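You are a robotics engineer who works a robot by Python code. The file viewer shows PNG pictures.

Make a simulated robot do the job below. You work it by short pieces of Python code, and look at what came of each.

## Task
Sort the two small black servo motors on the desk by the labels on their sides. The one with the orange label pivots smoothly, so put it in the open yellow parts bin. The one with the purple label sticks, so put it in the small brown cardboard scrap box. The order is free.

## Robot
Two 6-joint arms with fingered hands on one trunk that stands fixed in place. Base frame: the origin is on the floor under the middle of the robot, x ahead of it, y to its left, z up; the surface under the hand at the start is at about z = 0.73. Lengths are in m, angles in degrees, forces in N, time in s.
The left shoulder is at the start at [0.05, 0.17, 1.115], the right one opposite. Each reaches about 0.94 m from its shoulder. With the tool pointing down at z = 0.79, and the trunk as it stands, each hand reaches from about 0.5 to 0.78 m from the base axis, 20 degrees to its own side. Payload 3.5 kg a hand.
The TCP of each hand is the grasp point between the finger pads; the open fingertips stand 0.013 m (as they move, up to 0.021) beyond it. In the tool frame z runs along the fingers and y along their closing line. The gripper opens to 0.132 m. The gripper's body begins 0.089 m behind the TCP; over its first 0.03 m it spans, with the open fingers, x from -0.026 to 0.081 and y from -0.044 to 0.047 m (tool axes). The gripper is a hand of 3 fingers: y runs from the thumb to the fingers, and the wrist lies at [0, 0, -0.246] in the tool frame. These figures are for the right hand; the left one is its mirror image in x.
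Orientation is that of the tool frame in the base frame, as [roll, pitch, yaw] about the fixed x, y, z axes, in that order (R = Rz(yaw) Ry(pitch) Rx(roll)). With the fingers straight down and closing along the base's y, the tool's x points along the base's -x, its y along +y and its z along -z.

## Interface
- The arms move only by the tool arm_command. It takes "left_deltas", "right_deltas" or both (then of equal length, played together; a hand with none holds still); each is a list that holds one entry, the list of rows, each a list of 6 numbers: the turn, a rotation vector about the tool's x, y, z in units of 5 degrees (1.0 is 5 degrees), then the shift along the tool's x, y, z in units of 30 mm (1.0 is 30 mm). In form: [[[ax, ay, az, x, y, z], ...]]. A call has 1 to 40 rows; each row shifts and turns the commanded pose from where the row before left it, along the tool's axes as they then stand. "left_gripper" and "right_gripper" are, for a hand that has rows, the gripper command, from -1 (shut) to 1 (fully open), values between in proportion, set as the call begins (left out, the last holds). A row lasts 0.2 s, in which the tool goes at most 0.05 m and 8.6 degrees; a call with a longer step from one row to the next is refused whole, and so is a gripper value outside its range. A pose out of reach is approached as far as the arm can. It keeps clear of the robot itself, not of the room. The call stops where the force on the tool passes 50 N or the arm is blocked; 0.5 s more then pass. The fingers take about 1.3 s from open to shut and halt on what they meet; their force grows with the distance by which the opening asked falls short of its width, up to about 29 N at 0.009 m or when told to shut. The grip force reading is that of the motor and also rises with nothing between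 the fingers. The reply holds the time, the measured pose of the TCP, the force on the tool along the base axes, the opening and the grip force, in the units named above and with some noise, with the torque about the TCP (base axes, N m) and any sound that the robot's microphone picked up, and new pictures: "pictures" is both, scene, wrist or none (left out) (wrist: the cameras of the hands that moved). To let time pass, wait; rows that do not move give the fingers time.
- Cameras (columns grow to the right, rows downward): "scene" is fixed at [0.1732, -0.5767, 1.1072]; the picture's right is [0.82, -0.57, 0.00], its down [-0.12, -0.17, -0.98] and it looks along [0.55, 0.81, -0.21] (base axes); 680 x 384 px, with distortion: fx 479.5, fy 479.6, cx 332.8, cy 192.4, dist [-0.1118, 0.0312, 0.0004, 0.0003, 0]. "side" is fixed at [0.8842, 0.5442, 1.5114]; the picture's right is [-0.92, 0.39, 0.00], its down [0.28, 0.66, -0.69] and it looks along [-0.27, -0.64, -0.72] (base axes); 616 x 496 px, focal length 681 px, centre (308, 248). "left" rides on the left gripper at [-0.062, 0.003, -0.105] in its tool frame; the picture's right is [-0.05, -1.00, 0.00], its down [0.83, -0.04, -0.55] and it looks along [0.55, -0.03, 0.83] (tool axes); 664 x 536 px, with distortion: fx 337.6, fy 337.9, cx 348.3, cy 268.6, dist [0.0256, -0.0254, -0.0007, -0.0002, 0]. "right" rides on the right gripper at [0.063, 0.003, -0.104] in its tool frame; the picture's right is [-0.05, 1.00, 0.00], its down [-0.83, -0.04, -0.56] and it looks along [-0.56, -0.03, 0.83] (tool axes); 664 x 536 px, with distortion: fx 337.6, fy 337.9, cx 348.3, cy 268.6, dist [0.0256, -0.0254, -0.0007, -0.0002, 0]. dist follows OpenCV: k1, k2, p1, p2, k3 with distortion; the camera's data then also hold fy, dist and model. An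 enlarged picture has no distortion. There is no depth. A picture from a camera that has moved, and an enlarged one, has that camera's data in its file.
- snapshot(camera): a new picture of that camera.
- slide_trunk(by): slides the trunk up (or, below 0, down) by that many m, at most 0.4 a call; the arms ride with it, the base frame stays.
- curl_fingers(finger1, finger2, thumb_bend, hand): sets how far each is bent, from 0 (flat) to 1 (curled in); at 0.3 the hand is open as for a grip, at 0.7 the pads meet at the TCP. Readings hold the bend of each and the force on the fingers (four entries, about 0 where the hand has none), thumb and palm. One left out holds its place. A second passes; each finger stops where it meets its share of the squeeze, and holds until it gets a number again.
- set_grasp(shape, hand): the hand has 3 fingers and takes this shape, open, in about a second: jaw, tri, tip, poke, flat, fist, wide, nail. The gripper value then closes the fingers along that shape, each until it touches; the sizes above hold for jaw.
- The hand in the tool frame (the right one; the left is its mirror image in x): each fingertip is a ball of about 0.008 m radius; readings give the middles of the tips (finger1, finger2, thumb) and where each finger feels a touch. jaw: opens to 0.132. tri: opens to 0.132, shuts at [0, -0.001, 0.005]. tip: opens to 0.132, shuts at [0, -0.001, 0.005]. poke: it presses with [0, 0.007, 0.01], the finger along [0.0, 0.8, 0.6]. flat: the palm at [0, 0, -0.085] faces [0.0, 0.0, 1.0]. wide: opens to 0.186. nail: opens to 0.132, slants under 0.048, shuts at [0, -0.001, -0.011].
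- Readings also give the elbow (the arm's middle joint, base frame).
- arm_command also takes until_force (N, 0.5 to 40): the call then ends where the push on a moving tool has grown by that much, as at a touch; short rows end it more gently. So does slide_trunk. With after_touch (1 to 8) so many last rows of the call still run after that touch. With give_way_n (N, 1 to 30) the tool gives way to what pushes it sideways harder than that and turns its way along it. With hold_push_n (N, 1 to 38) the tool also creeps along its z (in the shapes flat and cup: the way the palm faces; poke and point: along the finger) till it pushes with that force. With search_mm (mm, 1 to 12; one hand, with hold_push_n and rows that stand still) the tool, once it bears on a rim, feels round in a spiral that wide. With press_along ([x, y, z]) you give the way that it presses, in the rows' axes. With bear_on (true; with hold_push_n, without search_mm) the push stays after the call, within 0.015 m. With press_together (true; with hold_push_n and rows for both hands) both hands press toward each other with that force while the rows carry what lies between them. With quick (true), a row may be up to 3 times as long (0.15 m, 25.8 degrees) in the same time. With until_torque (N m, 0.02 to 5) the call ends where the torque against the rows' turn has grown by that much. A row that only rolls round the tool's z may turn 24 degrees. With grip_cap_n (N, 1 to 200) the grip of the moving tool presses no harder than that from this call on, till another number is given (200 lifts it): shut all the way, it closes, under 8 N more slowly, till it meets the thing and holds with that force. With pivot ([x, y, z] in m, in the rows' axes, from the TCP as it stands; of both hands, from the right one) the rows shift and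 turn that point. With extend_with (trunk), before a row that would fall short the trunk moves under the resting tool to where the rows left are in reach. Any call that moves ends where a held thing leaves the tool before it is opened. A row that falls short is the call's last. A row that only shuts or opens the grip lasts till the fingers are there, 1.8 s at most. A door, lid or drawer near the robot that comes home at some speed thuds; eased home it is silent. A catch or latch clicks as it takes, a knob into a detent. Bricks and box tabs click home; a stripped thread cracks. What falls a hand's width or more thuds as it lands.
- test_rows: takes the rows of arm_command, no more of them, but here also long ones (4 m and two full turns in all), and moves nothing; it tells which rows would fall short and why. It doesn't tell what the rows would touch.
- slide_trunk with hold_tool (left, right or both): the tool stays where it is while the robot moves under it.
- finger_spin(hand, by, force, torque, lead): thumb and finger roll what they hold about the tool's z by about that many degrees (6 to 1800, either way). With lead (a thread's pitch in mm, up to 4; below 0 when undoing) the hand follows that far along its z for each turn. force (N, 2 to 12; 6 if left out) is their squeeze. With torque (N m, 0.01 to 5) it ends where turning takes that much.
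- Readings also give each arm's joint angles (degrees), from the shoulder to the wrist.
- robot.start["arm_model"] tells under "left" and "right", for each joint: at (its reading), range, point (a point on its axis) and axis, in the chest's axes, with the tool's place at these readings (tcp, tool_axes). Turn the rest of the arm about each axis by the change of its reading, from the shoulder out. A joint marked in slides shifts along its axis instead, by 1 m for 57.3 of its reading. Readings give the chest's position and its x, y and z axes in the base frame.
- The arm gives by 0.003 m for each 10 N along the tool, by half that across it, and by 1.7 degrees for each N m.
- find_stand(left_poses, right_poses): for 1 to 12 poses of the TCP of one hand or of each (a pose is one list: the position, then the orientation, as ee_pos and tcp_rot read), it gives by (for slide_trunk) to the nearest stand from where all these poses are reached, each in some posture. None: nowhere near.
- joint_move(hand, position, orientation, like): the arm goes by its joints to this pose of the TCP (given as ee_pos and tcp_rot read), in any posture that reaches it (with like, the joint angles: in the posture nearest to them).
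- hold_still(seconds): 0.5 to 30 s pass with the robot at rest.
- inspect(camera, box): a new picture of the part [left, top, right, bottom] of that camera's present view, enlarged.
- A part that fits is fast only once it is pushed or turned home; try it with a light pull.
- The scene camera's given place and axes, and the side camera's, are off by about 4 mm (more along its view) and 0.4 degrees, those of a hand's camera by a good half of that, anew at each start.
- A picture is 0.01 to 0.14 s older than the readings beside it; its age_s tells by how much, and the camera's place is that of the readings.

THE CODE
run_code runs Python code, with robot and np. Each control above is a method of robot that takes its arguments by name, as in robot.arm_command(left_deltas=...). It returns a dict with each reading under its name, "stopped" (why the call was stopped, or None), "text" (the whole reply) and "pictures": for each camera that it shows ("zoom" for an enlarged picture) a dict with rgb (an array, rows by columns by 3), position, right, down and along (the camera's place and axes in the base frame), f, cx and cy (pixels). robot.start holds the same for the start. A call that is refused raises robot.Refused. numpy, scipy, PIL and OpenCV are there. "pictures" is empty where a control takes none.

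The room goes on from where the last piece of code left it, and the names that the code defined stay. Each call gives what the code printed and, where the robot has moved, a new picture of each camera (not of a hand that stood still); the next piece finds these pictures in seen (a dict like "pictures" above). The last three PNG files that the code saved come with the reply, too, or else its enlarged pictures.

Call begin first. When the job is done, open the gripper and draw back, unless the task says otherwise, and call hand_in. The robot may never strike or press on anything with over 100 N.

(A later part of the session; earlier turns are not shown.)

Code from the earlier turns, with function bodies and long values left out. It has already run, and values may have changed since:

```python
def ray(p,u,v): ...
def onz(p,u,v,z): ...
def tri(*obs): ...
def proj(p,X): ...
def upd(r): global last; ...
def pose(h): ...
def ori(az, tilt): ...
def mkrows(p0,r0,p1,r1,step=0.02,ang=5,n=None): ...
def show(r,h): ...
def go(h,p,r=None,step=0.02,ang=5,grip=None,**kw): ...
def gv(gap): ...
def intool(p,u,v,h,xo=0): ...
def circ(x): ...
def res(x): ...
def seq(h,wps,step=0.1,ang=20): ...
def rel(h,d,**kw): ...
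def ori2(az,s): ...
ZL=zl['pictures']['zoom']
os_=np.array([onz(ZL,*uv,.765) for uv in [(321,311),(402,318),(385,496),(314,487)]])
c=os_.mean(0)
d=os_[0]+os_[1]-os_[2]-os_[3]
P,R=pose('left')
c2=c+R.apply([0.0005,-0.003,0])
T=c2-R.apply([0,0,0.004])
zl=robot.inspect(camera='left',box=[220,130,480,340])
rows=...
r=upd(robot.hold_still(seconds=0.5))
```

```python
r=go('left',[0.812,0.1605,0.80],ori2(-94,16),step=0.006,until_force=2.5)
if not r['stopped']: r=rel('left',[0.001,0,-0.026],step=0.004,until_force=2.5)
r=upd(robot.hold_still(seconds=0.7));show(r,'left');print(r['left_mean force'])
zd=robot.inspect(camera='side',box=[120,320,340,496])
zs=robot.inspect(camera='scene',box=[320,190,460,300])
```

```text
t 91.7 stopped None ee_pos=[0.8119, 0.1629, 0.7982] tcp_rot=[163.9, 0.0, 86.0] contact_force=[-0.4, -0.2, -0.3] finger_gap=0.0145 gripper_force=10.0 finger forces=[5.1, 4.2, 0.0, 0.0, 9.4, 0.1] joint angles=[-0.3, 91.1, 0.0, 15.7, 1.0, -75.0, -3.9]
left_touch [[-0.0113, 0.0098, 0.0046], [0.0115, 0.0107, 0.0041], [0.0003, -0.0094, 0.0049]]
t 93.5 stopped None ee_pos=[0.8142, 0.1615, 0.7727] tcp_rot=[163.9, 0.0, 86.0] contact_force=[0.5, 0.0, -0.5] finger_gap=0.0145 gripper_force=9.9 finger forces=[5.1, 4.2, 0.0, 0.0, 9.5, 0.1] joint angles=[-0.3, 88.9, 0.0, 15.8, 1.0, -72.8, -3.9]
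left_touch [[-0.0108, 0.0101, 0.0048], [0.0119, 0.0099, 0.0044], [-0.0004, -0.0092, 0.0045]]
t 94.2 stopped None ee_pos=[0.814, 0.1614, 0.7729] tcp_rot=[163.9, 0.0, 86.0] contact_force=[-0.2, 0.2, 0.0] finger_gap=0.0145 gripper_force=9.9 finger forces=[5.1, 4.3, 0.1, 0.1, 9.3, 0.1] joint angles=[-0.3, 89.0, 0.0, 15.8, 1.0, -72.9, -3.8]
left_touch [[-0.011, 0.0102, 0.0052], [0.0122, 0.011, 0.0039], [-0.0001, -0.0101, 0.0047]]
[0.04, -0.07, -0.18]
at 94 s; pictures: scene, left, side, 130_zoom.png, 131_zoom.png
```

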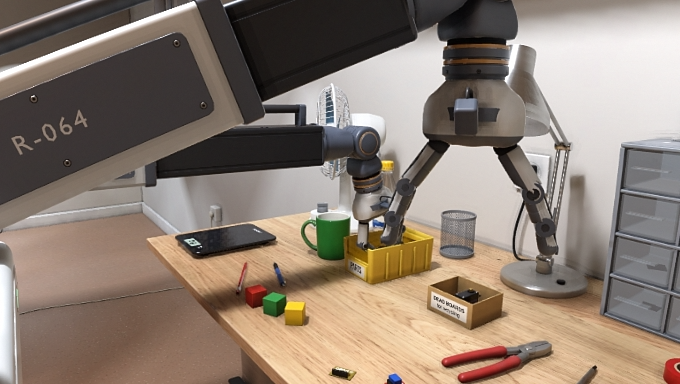

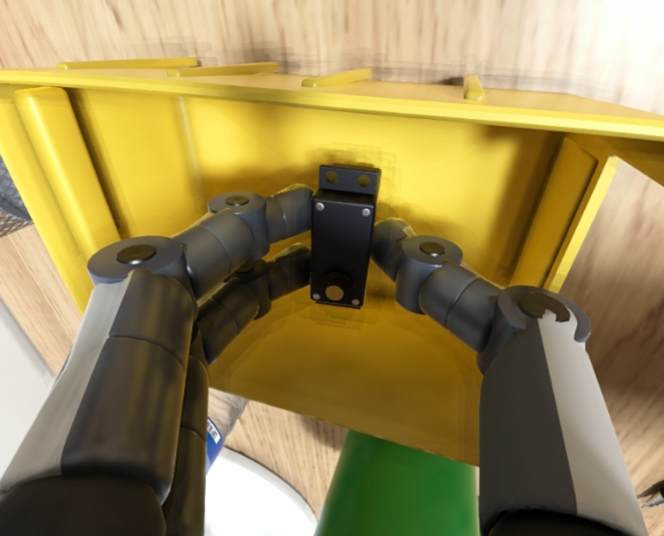

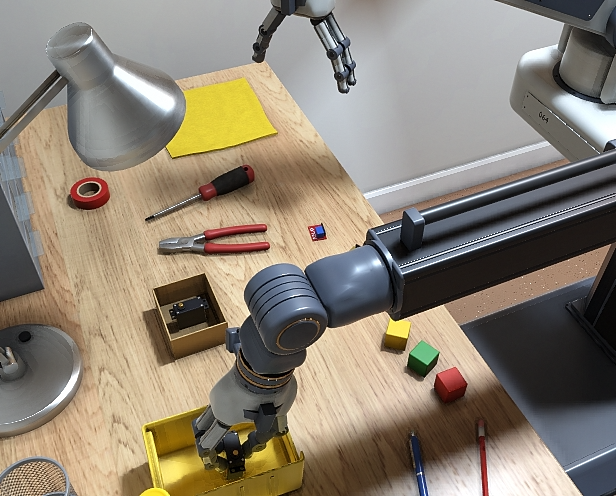

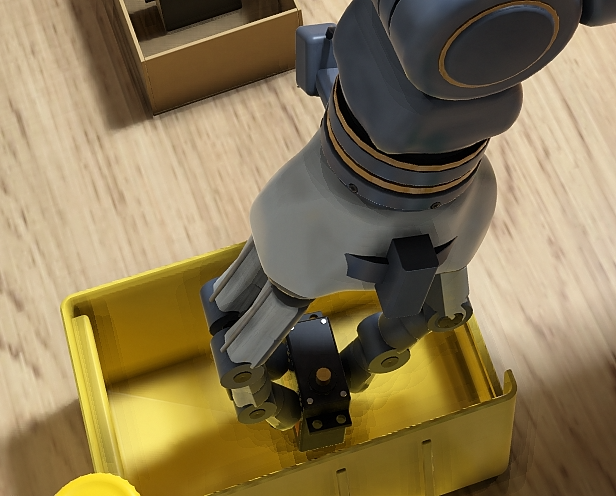

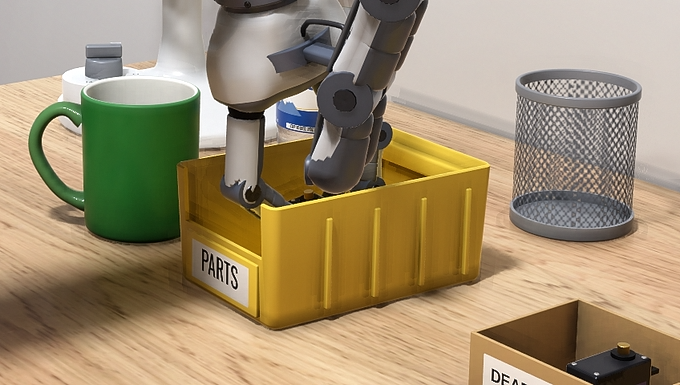

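```python
r=rel('left',[0,0,-0.014],step=0.001,until_force=1.5)
r=upd(robot.hold_still(seconds=0.7));show(r,'left');print(r['left_mean force'])
zd=robot.inspect(camera='side',box=[120,320,340,496])
```

```text
t 97.2 stopped stopped in row 12 (left hand): the force on the tool changed by as much as was asked; the commanded pose now lies on the row's line, as far along as the tool got ee_pos=[0.8134, 0.162, 0.763] tcp_rot=[163.9, 0.0, 86.0] contact_force=[0.0, -0.8, -0.8] finger_gap=0.0144 gripper_force=10.1 finger forces=[5.5, 4.4, 0.0, 0.0, 10.0, 0.1] joint angles=[-0.3, 88.2, 0.0, 15.7, 1.1, -72.1, -3.9]
left_touch [[-0.0112, 0.0097, 0.0053], [0.0113, 0.0102, 0.0041], [-0.0002, -0.0105, 0.0053]]
t 97.9 stopped None ee_pos=[0.8129, 0.1616, 0.7632] tcp_rot=[163.9, 0.0, 86.0] contact_force=[0.1, -0.1, -0.5] finger_gap=0.0144 gripper_force=10.0 finger forces=[5.4, 4.5, 0.0, 0.0, 10.1, 0.1] joint angles=[-0.3, 88.2, 0.0, 15.7, 1.0, -72.1, -3.9]
left_touch [[-0.0109, 0.0104, 0.0044], [0.0121, 0.0105, 0.0037], [-0.0003, -0.0094, 0.005]]
[0.18, -0.02, -0.3]
at 98 s; pictures: scene, left, side, 135_zoom.png
```

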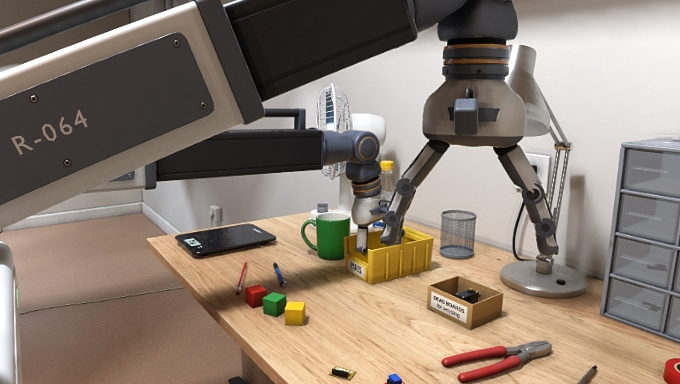

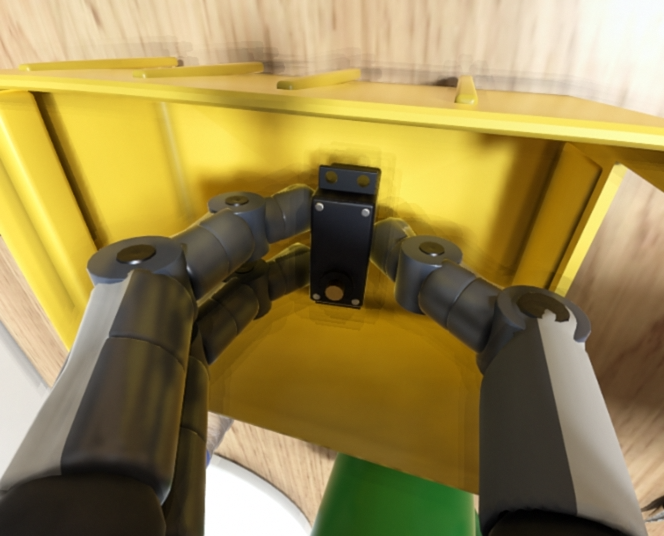

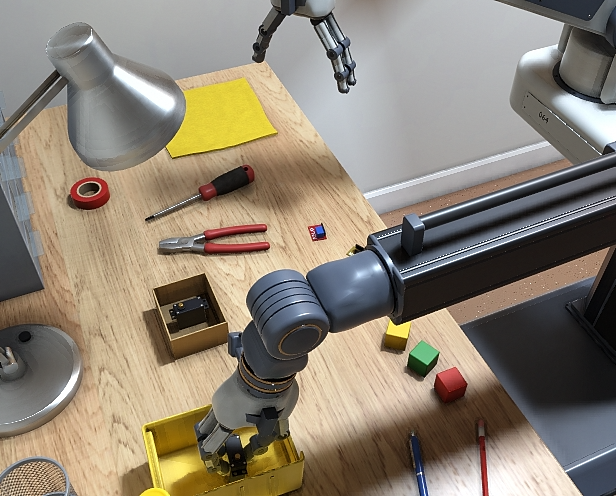

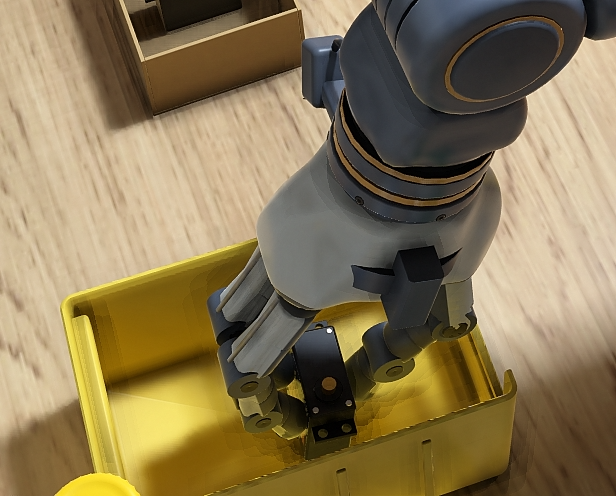

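```python
r=upd(robot.arm_command(left_deltas=[[[0]*6]*5],left_gripper=gv(0.034)));show(r,'left')
r=upd(robot.hold_still(seconds=0.7));show(r,'left')
zl=robot.inspect(camera='left',box=[220,130,480,340])
```

```text
t 99.8 stopped None ee_pos=[0.8129, 0.1616, 0.7634] tcp_rot=[163.9, 0.0, 86.0] contact_force=[-0.5, 0.6, 0.3] finger_gap=0.0338 gripper_force=0.1 finger forces=[0.1, 0.1, 0.0, 0.0, 0.1, 0.0] joint angles=[-0.3, 88.2, 0.0, 15.7, 1.0, -72.1, -3.9]
t 100.5 stopped None ee_pos=[0.8129, 0.1616, 0.7634] tcp_rot=[163.9, 0.0, 86.0] contact_force=[-0.7, 0.7, -0.3] finger_gap=0.0338 gripper_force=0.1 finger forces=[0.1, 0.1, 0.0, 0.0, 0.0, 0.0] joint angles=[-0.3, 88.2, 0.0, 15.7, 1.0, -72.1, -3.9]
at 101 s; pictures: scene, left, side, 139_zoom.png
```

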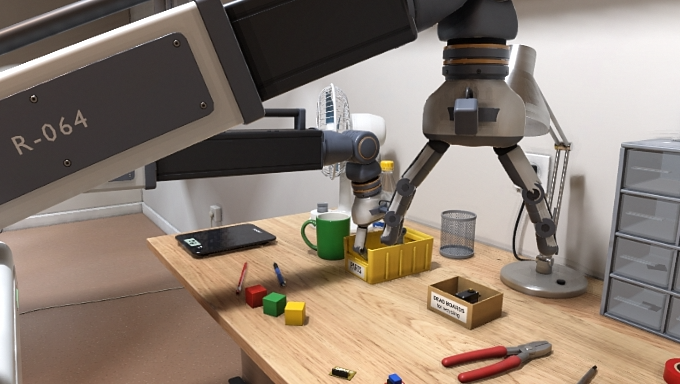

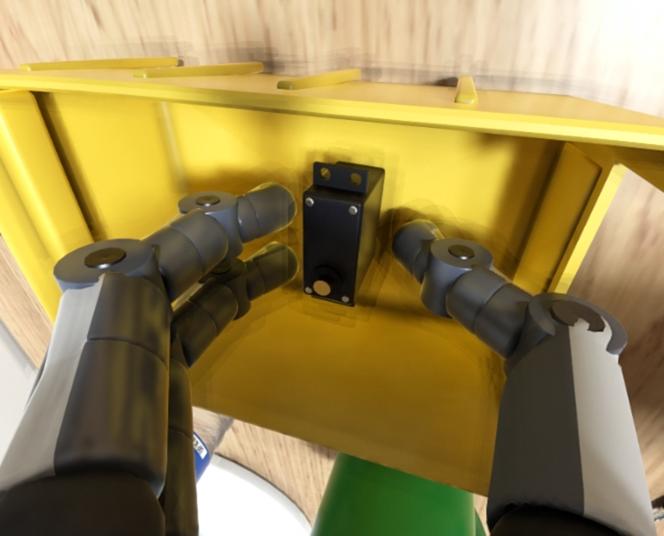

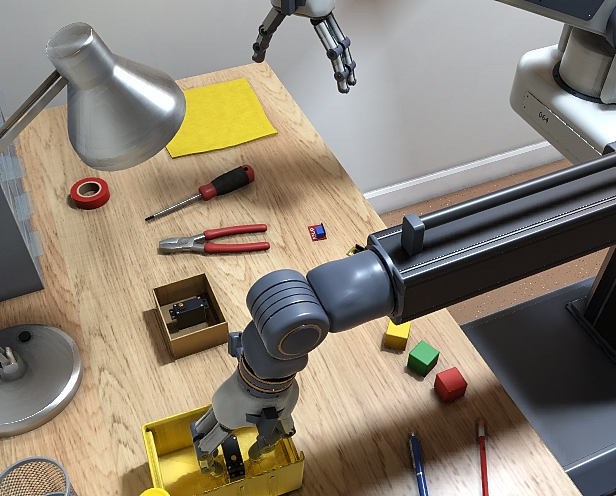

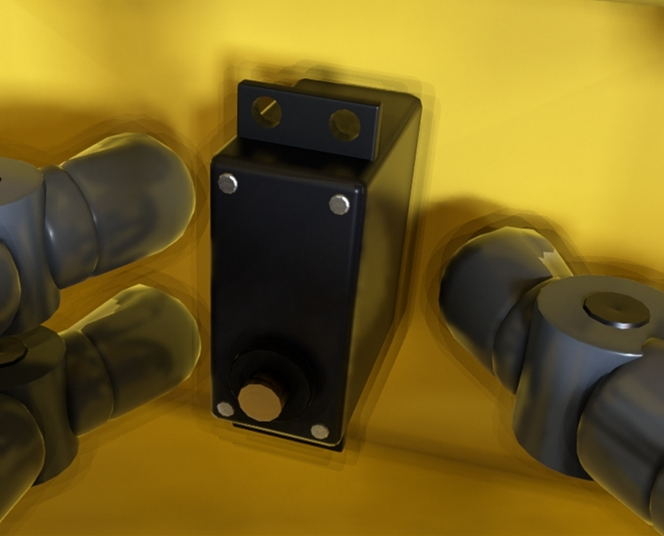

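```python
r=rel('left',[0.0005,0,0.03],step=0.004)
r=rel('left',[-0.008,0,0.08],step=0.012)
zl=robot.inspect(camera='left',box=[160,30,540,337])
r=go('left',[0.62,0.22,0.95],ori2(-60,0),step=0.02)
r=go('left',[0.58,0.26,0.955],ori(0,0),step=0.02,grip=1)
r=upd(robot.slide_trunk(by=0.09));show(r,'left');show(r,'right')
r=upd(robot.hold_still(seconds=2))
zd=robot.inspect(camera='side',box=[120,250,330,496])
zs=robot.inspect(camera='scene',box=[330,210,520,340])
```

```text
t 102.4 stopped None ee_pos=[0.813, 0.1605, 0.7949] tcp_rot=[163.9, 0.0, 86.0] contact_force=[0.7, -0.5, 0.6] finger_gap=0.0338 gripper_force=0.1 finger forces=[0.0, 0.0, 0.0, 0.0, 0.1, 0.0] joint angles=[-0.3, 90.7, 0.0, 15.7, 1.0, -74.6, -3.8]
t 104.2 stopped None ee_pos=[0.8059, 0.162, 0.8749] tcp_rot=[163.9, 0.0, 86.0] contact_force=[-0.1, -0.6, 0.5] finger_gap=0.0338 gripper_force=0.1 finger forces=[0.0, 0.0, 0.0, 0.0, 0.0, 0.1] joint angles=[-0.3, 97.4, 0.0, 15.6, 1.0, -81.3, -3.7]
t 106.8 stopped None ee_pos=[0.6199, 0.2203, 0.9499] tcp_rot=[179.9, -0.1, 119.8] contact_force=[1.1, -0.3, 0.2] finger_gap=0.034 gripper_force=0.1 finger forces=[0.0, 0.0, 0.0, 0.0, 0.0, 0.1] joint angles=[5.0, 106.9, 0.0, 10.1, -0.1, -107.0, 24.8]
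t 109.8 stopped None ee_pos=[0.5783, 0.2591, 0.9545] tcp_rot=[-180.0, 0.0, 179.9] contact_force=[0.1, 0.4, -1.1] finger_gap=0.1306 gripper_force=0.0 finger forces=[0.0, 0.0, 0.0, 0.1, 0.0, 0.0] joint angles=[9.6, 108.4, 0.0, 8.3, 0.0, -108.5, 80.4]
t 111.5 stopped None ee_pos=[0.5796, 0.2576, 1.0456] tcp_rot=[-180.0, 0.0, 179.9] contact_force=[0.3, -0.1, 1.2] finger_gap=0.1306 gripper_force=0.0 finger forces=[0.1, 0.1, 0.1, 0.1, 0.0, 0.0] joint angles=[9.5, 108.5, 0.0, 8.3, 0.0, -108.5, 80.4]
t 111.5 stopped None ee_pos=[0.5397, -0.279, 1.0572] tcp_rot=[180.0, -0.1, -142.1] contact_force=[-0.6, 1.1, 0.3] finger_gap=0.132 gripper_force=0.1 finger forces=[0.0, 0.0, 0.0, 0.1, 0.0, 0.0] joint angles=[12.5, 111.0, 0.0, 6.7, 0.0, -111.0, -140.5]
at 113 s; pictures: scene, right, left, side, 143_zoom.png, 148_zoom.png, 149_zoom.png
```

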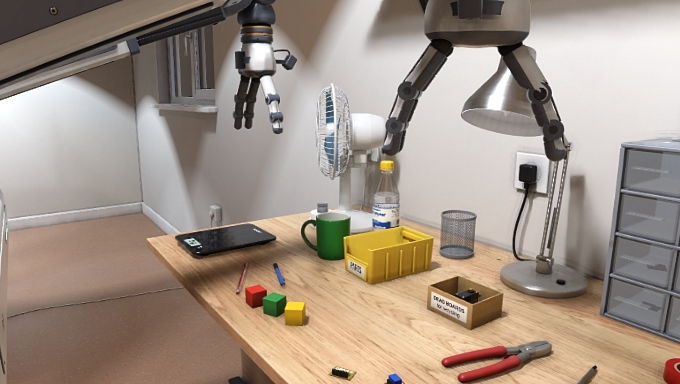

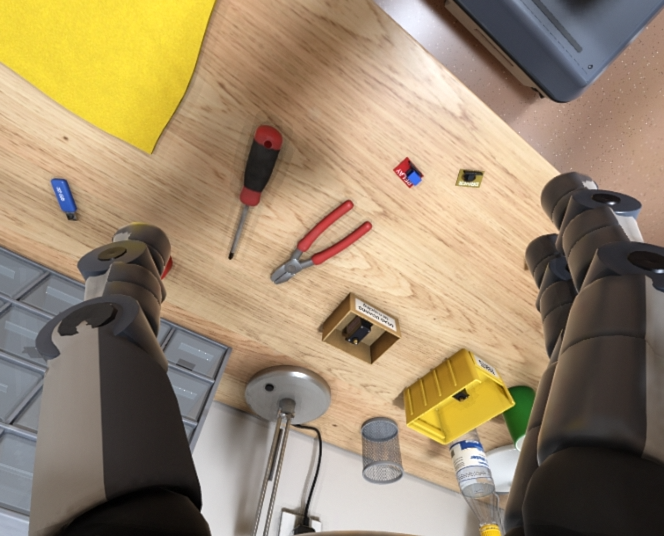

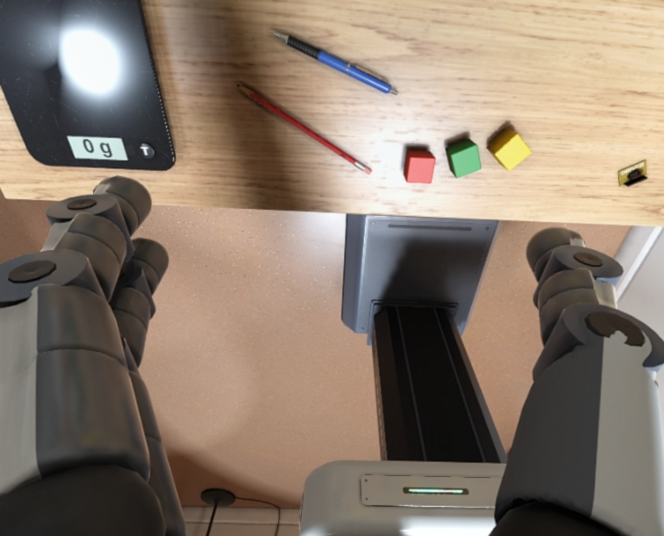

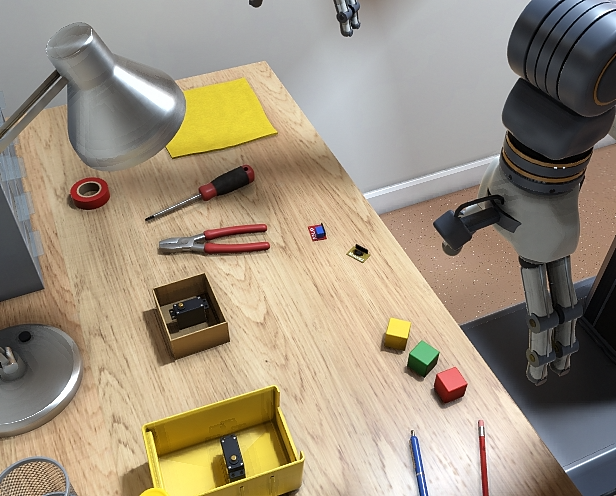

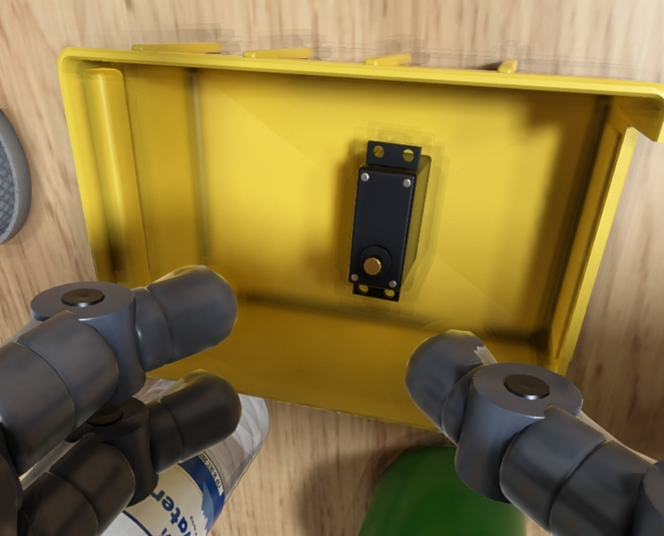

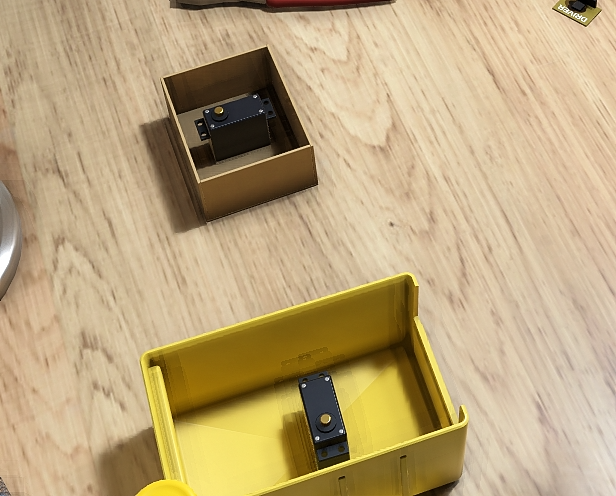

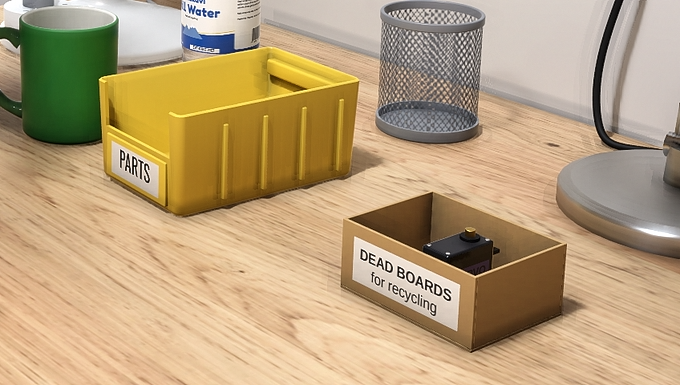

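Request:
hand_in()

```text
Handed in.
```

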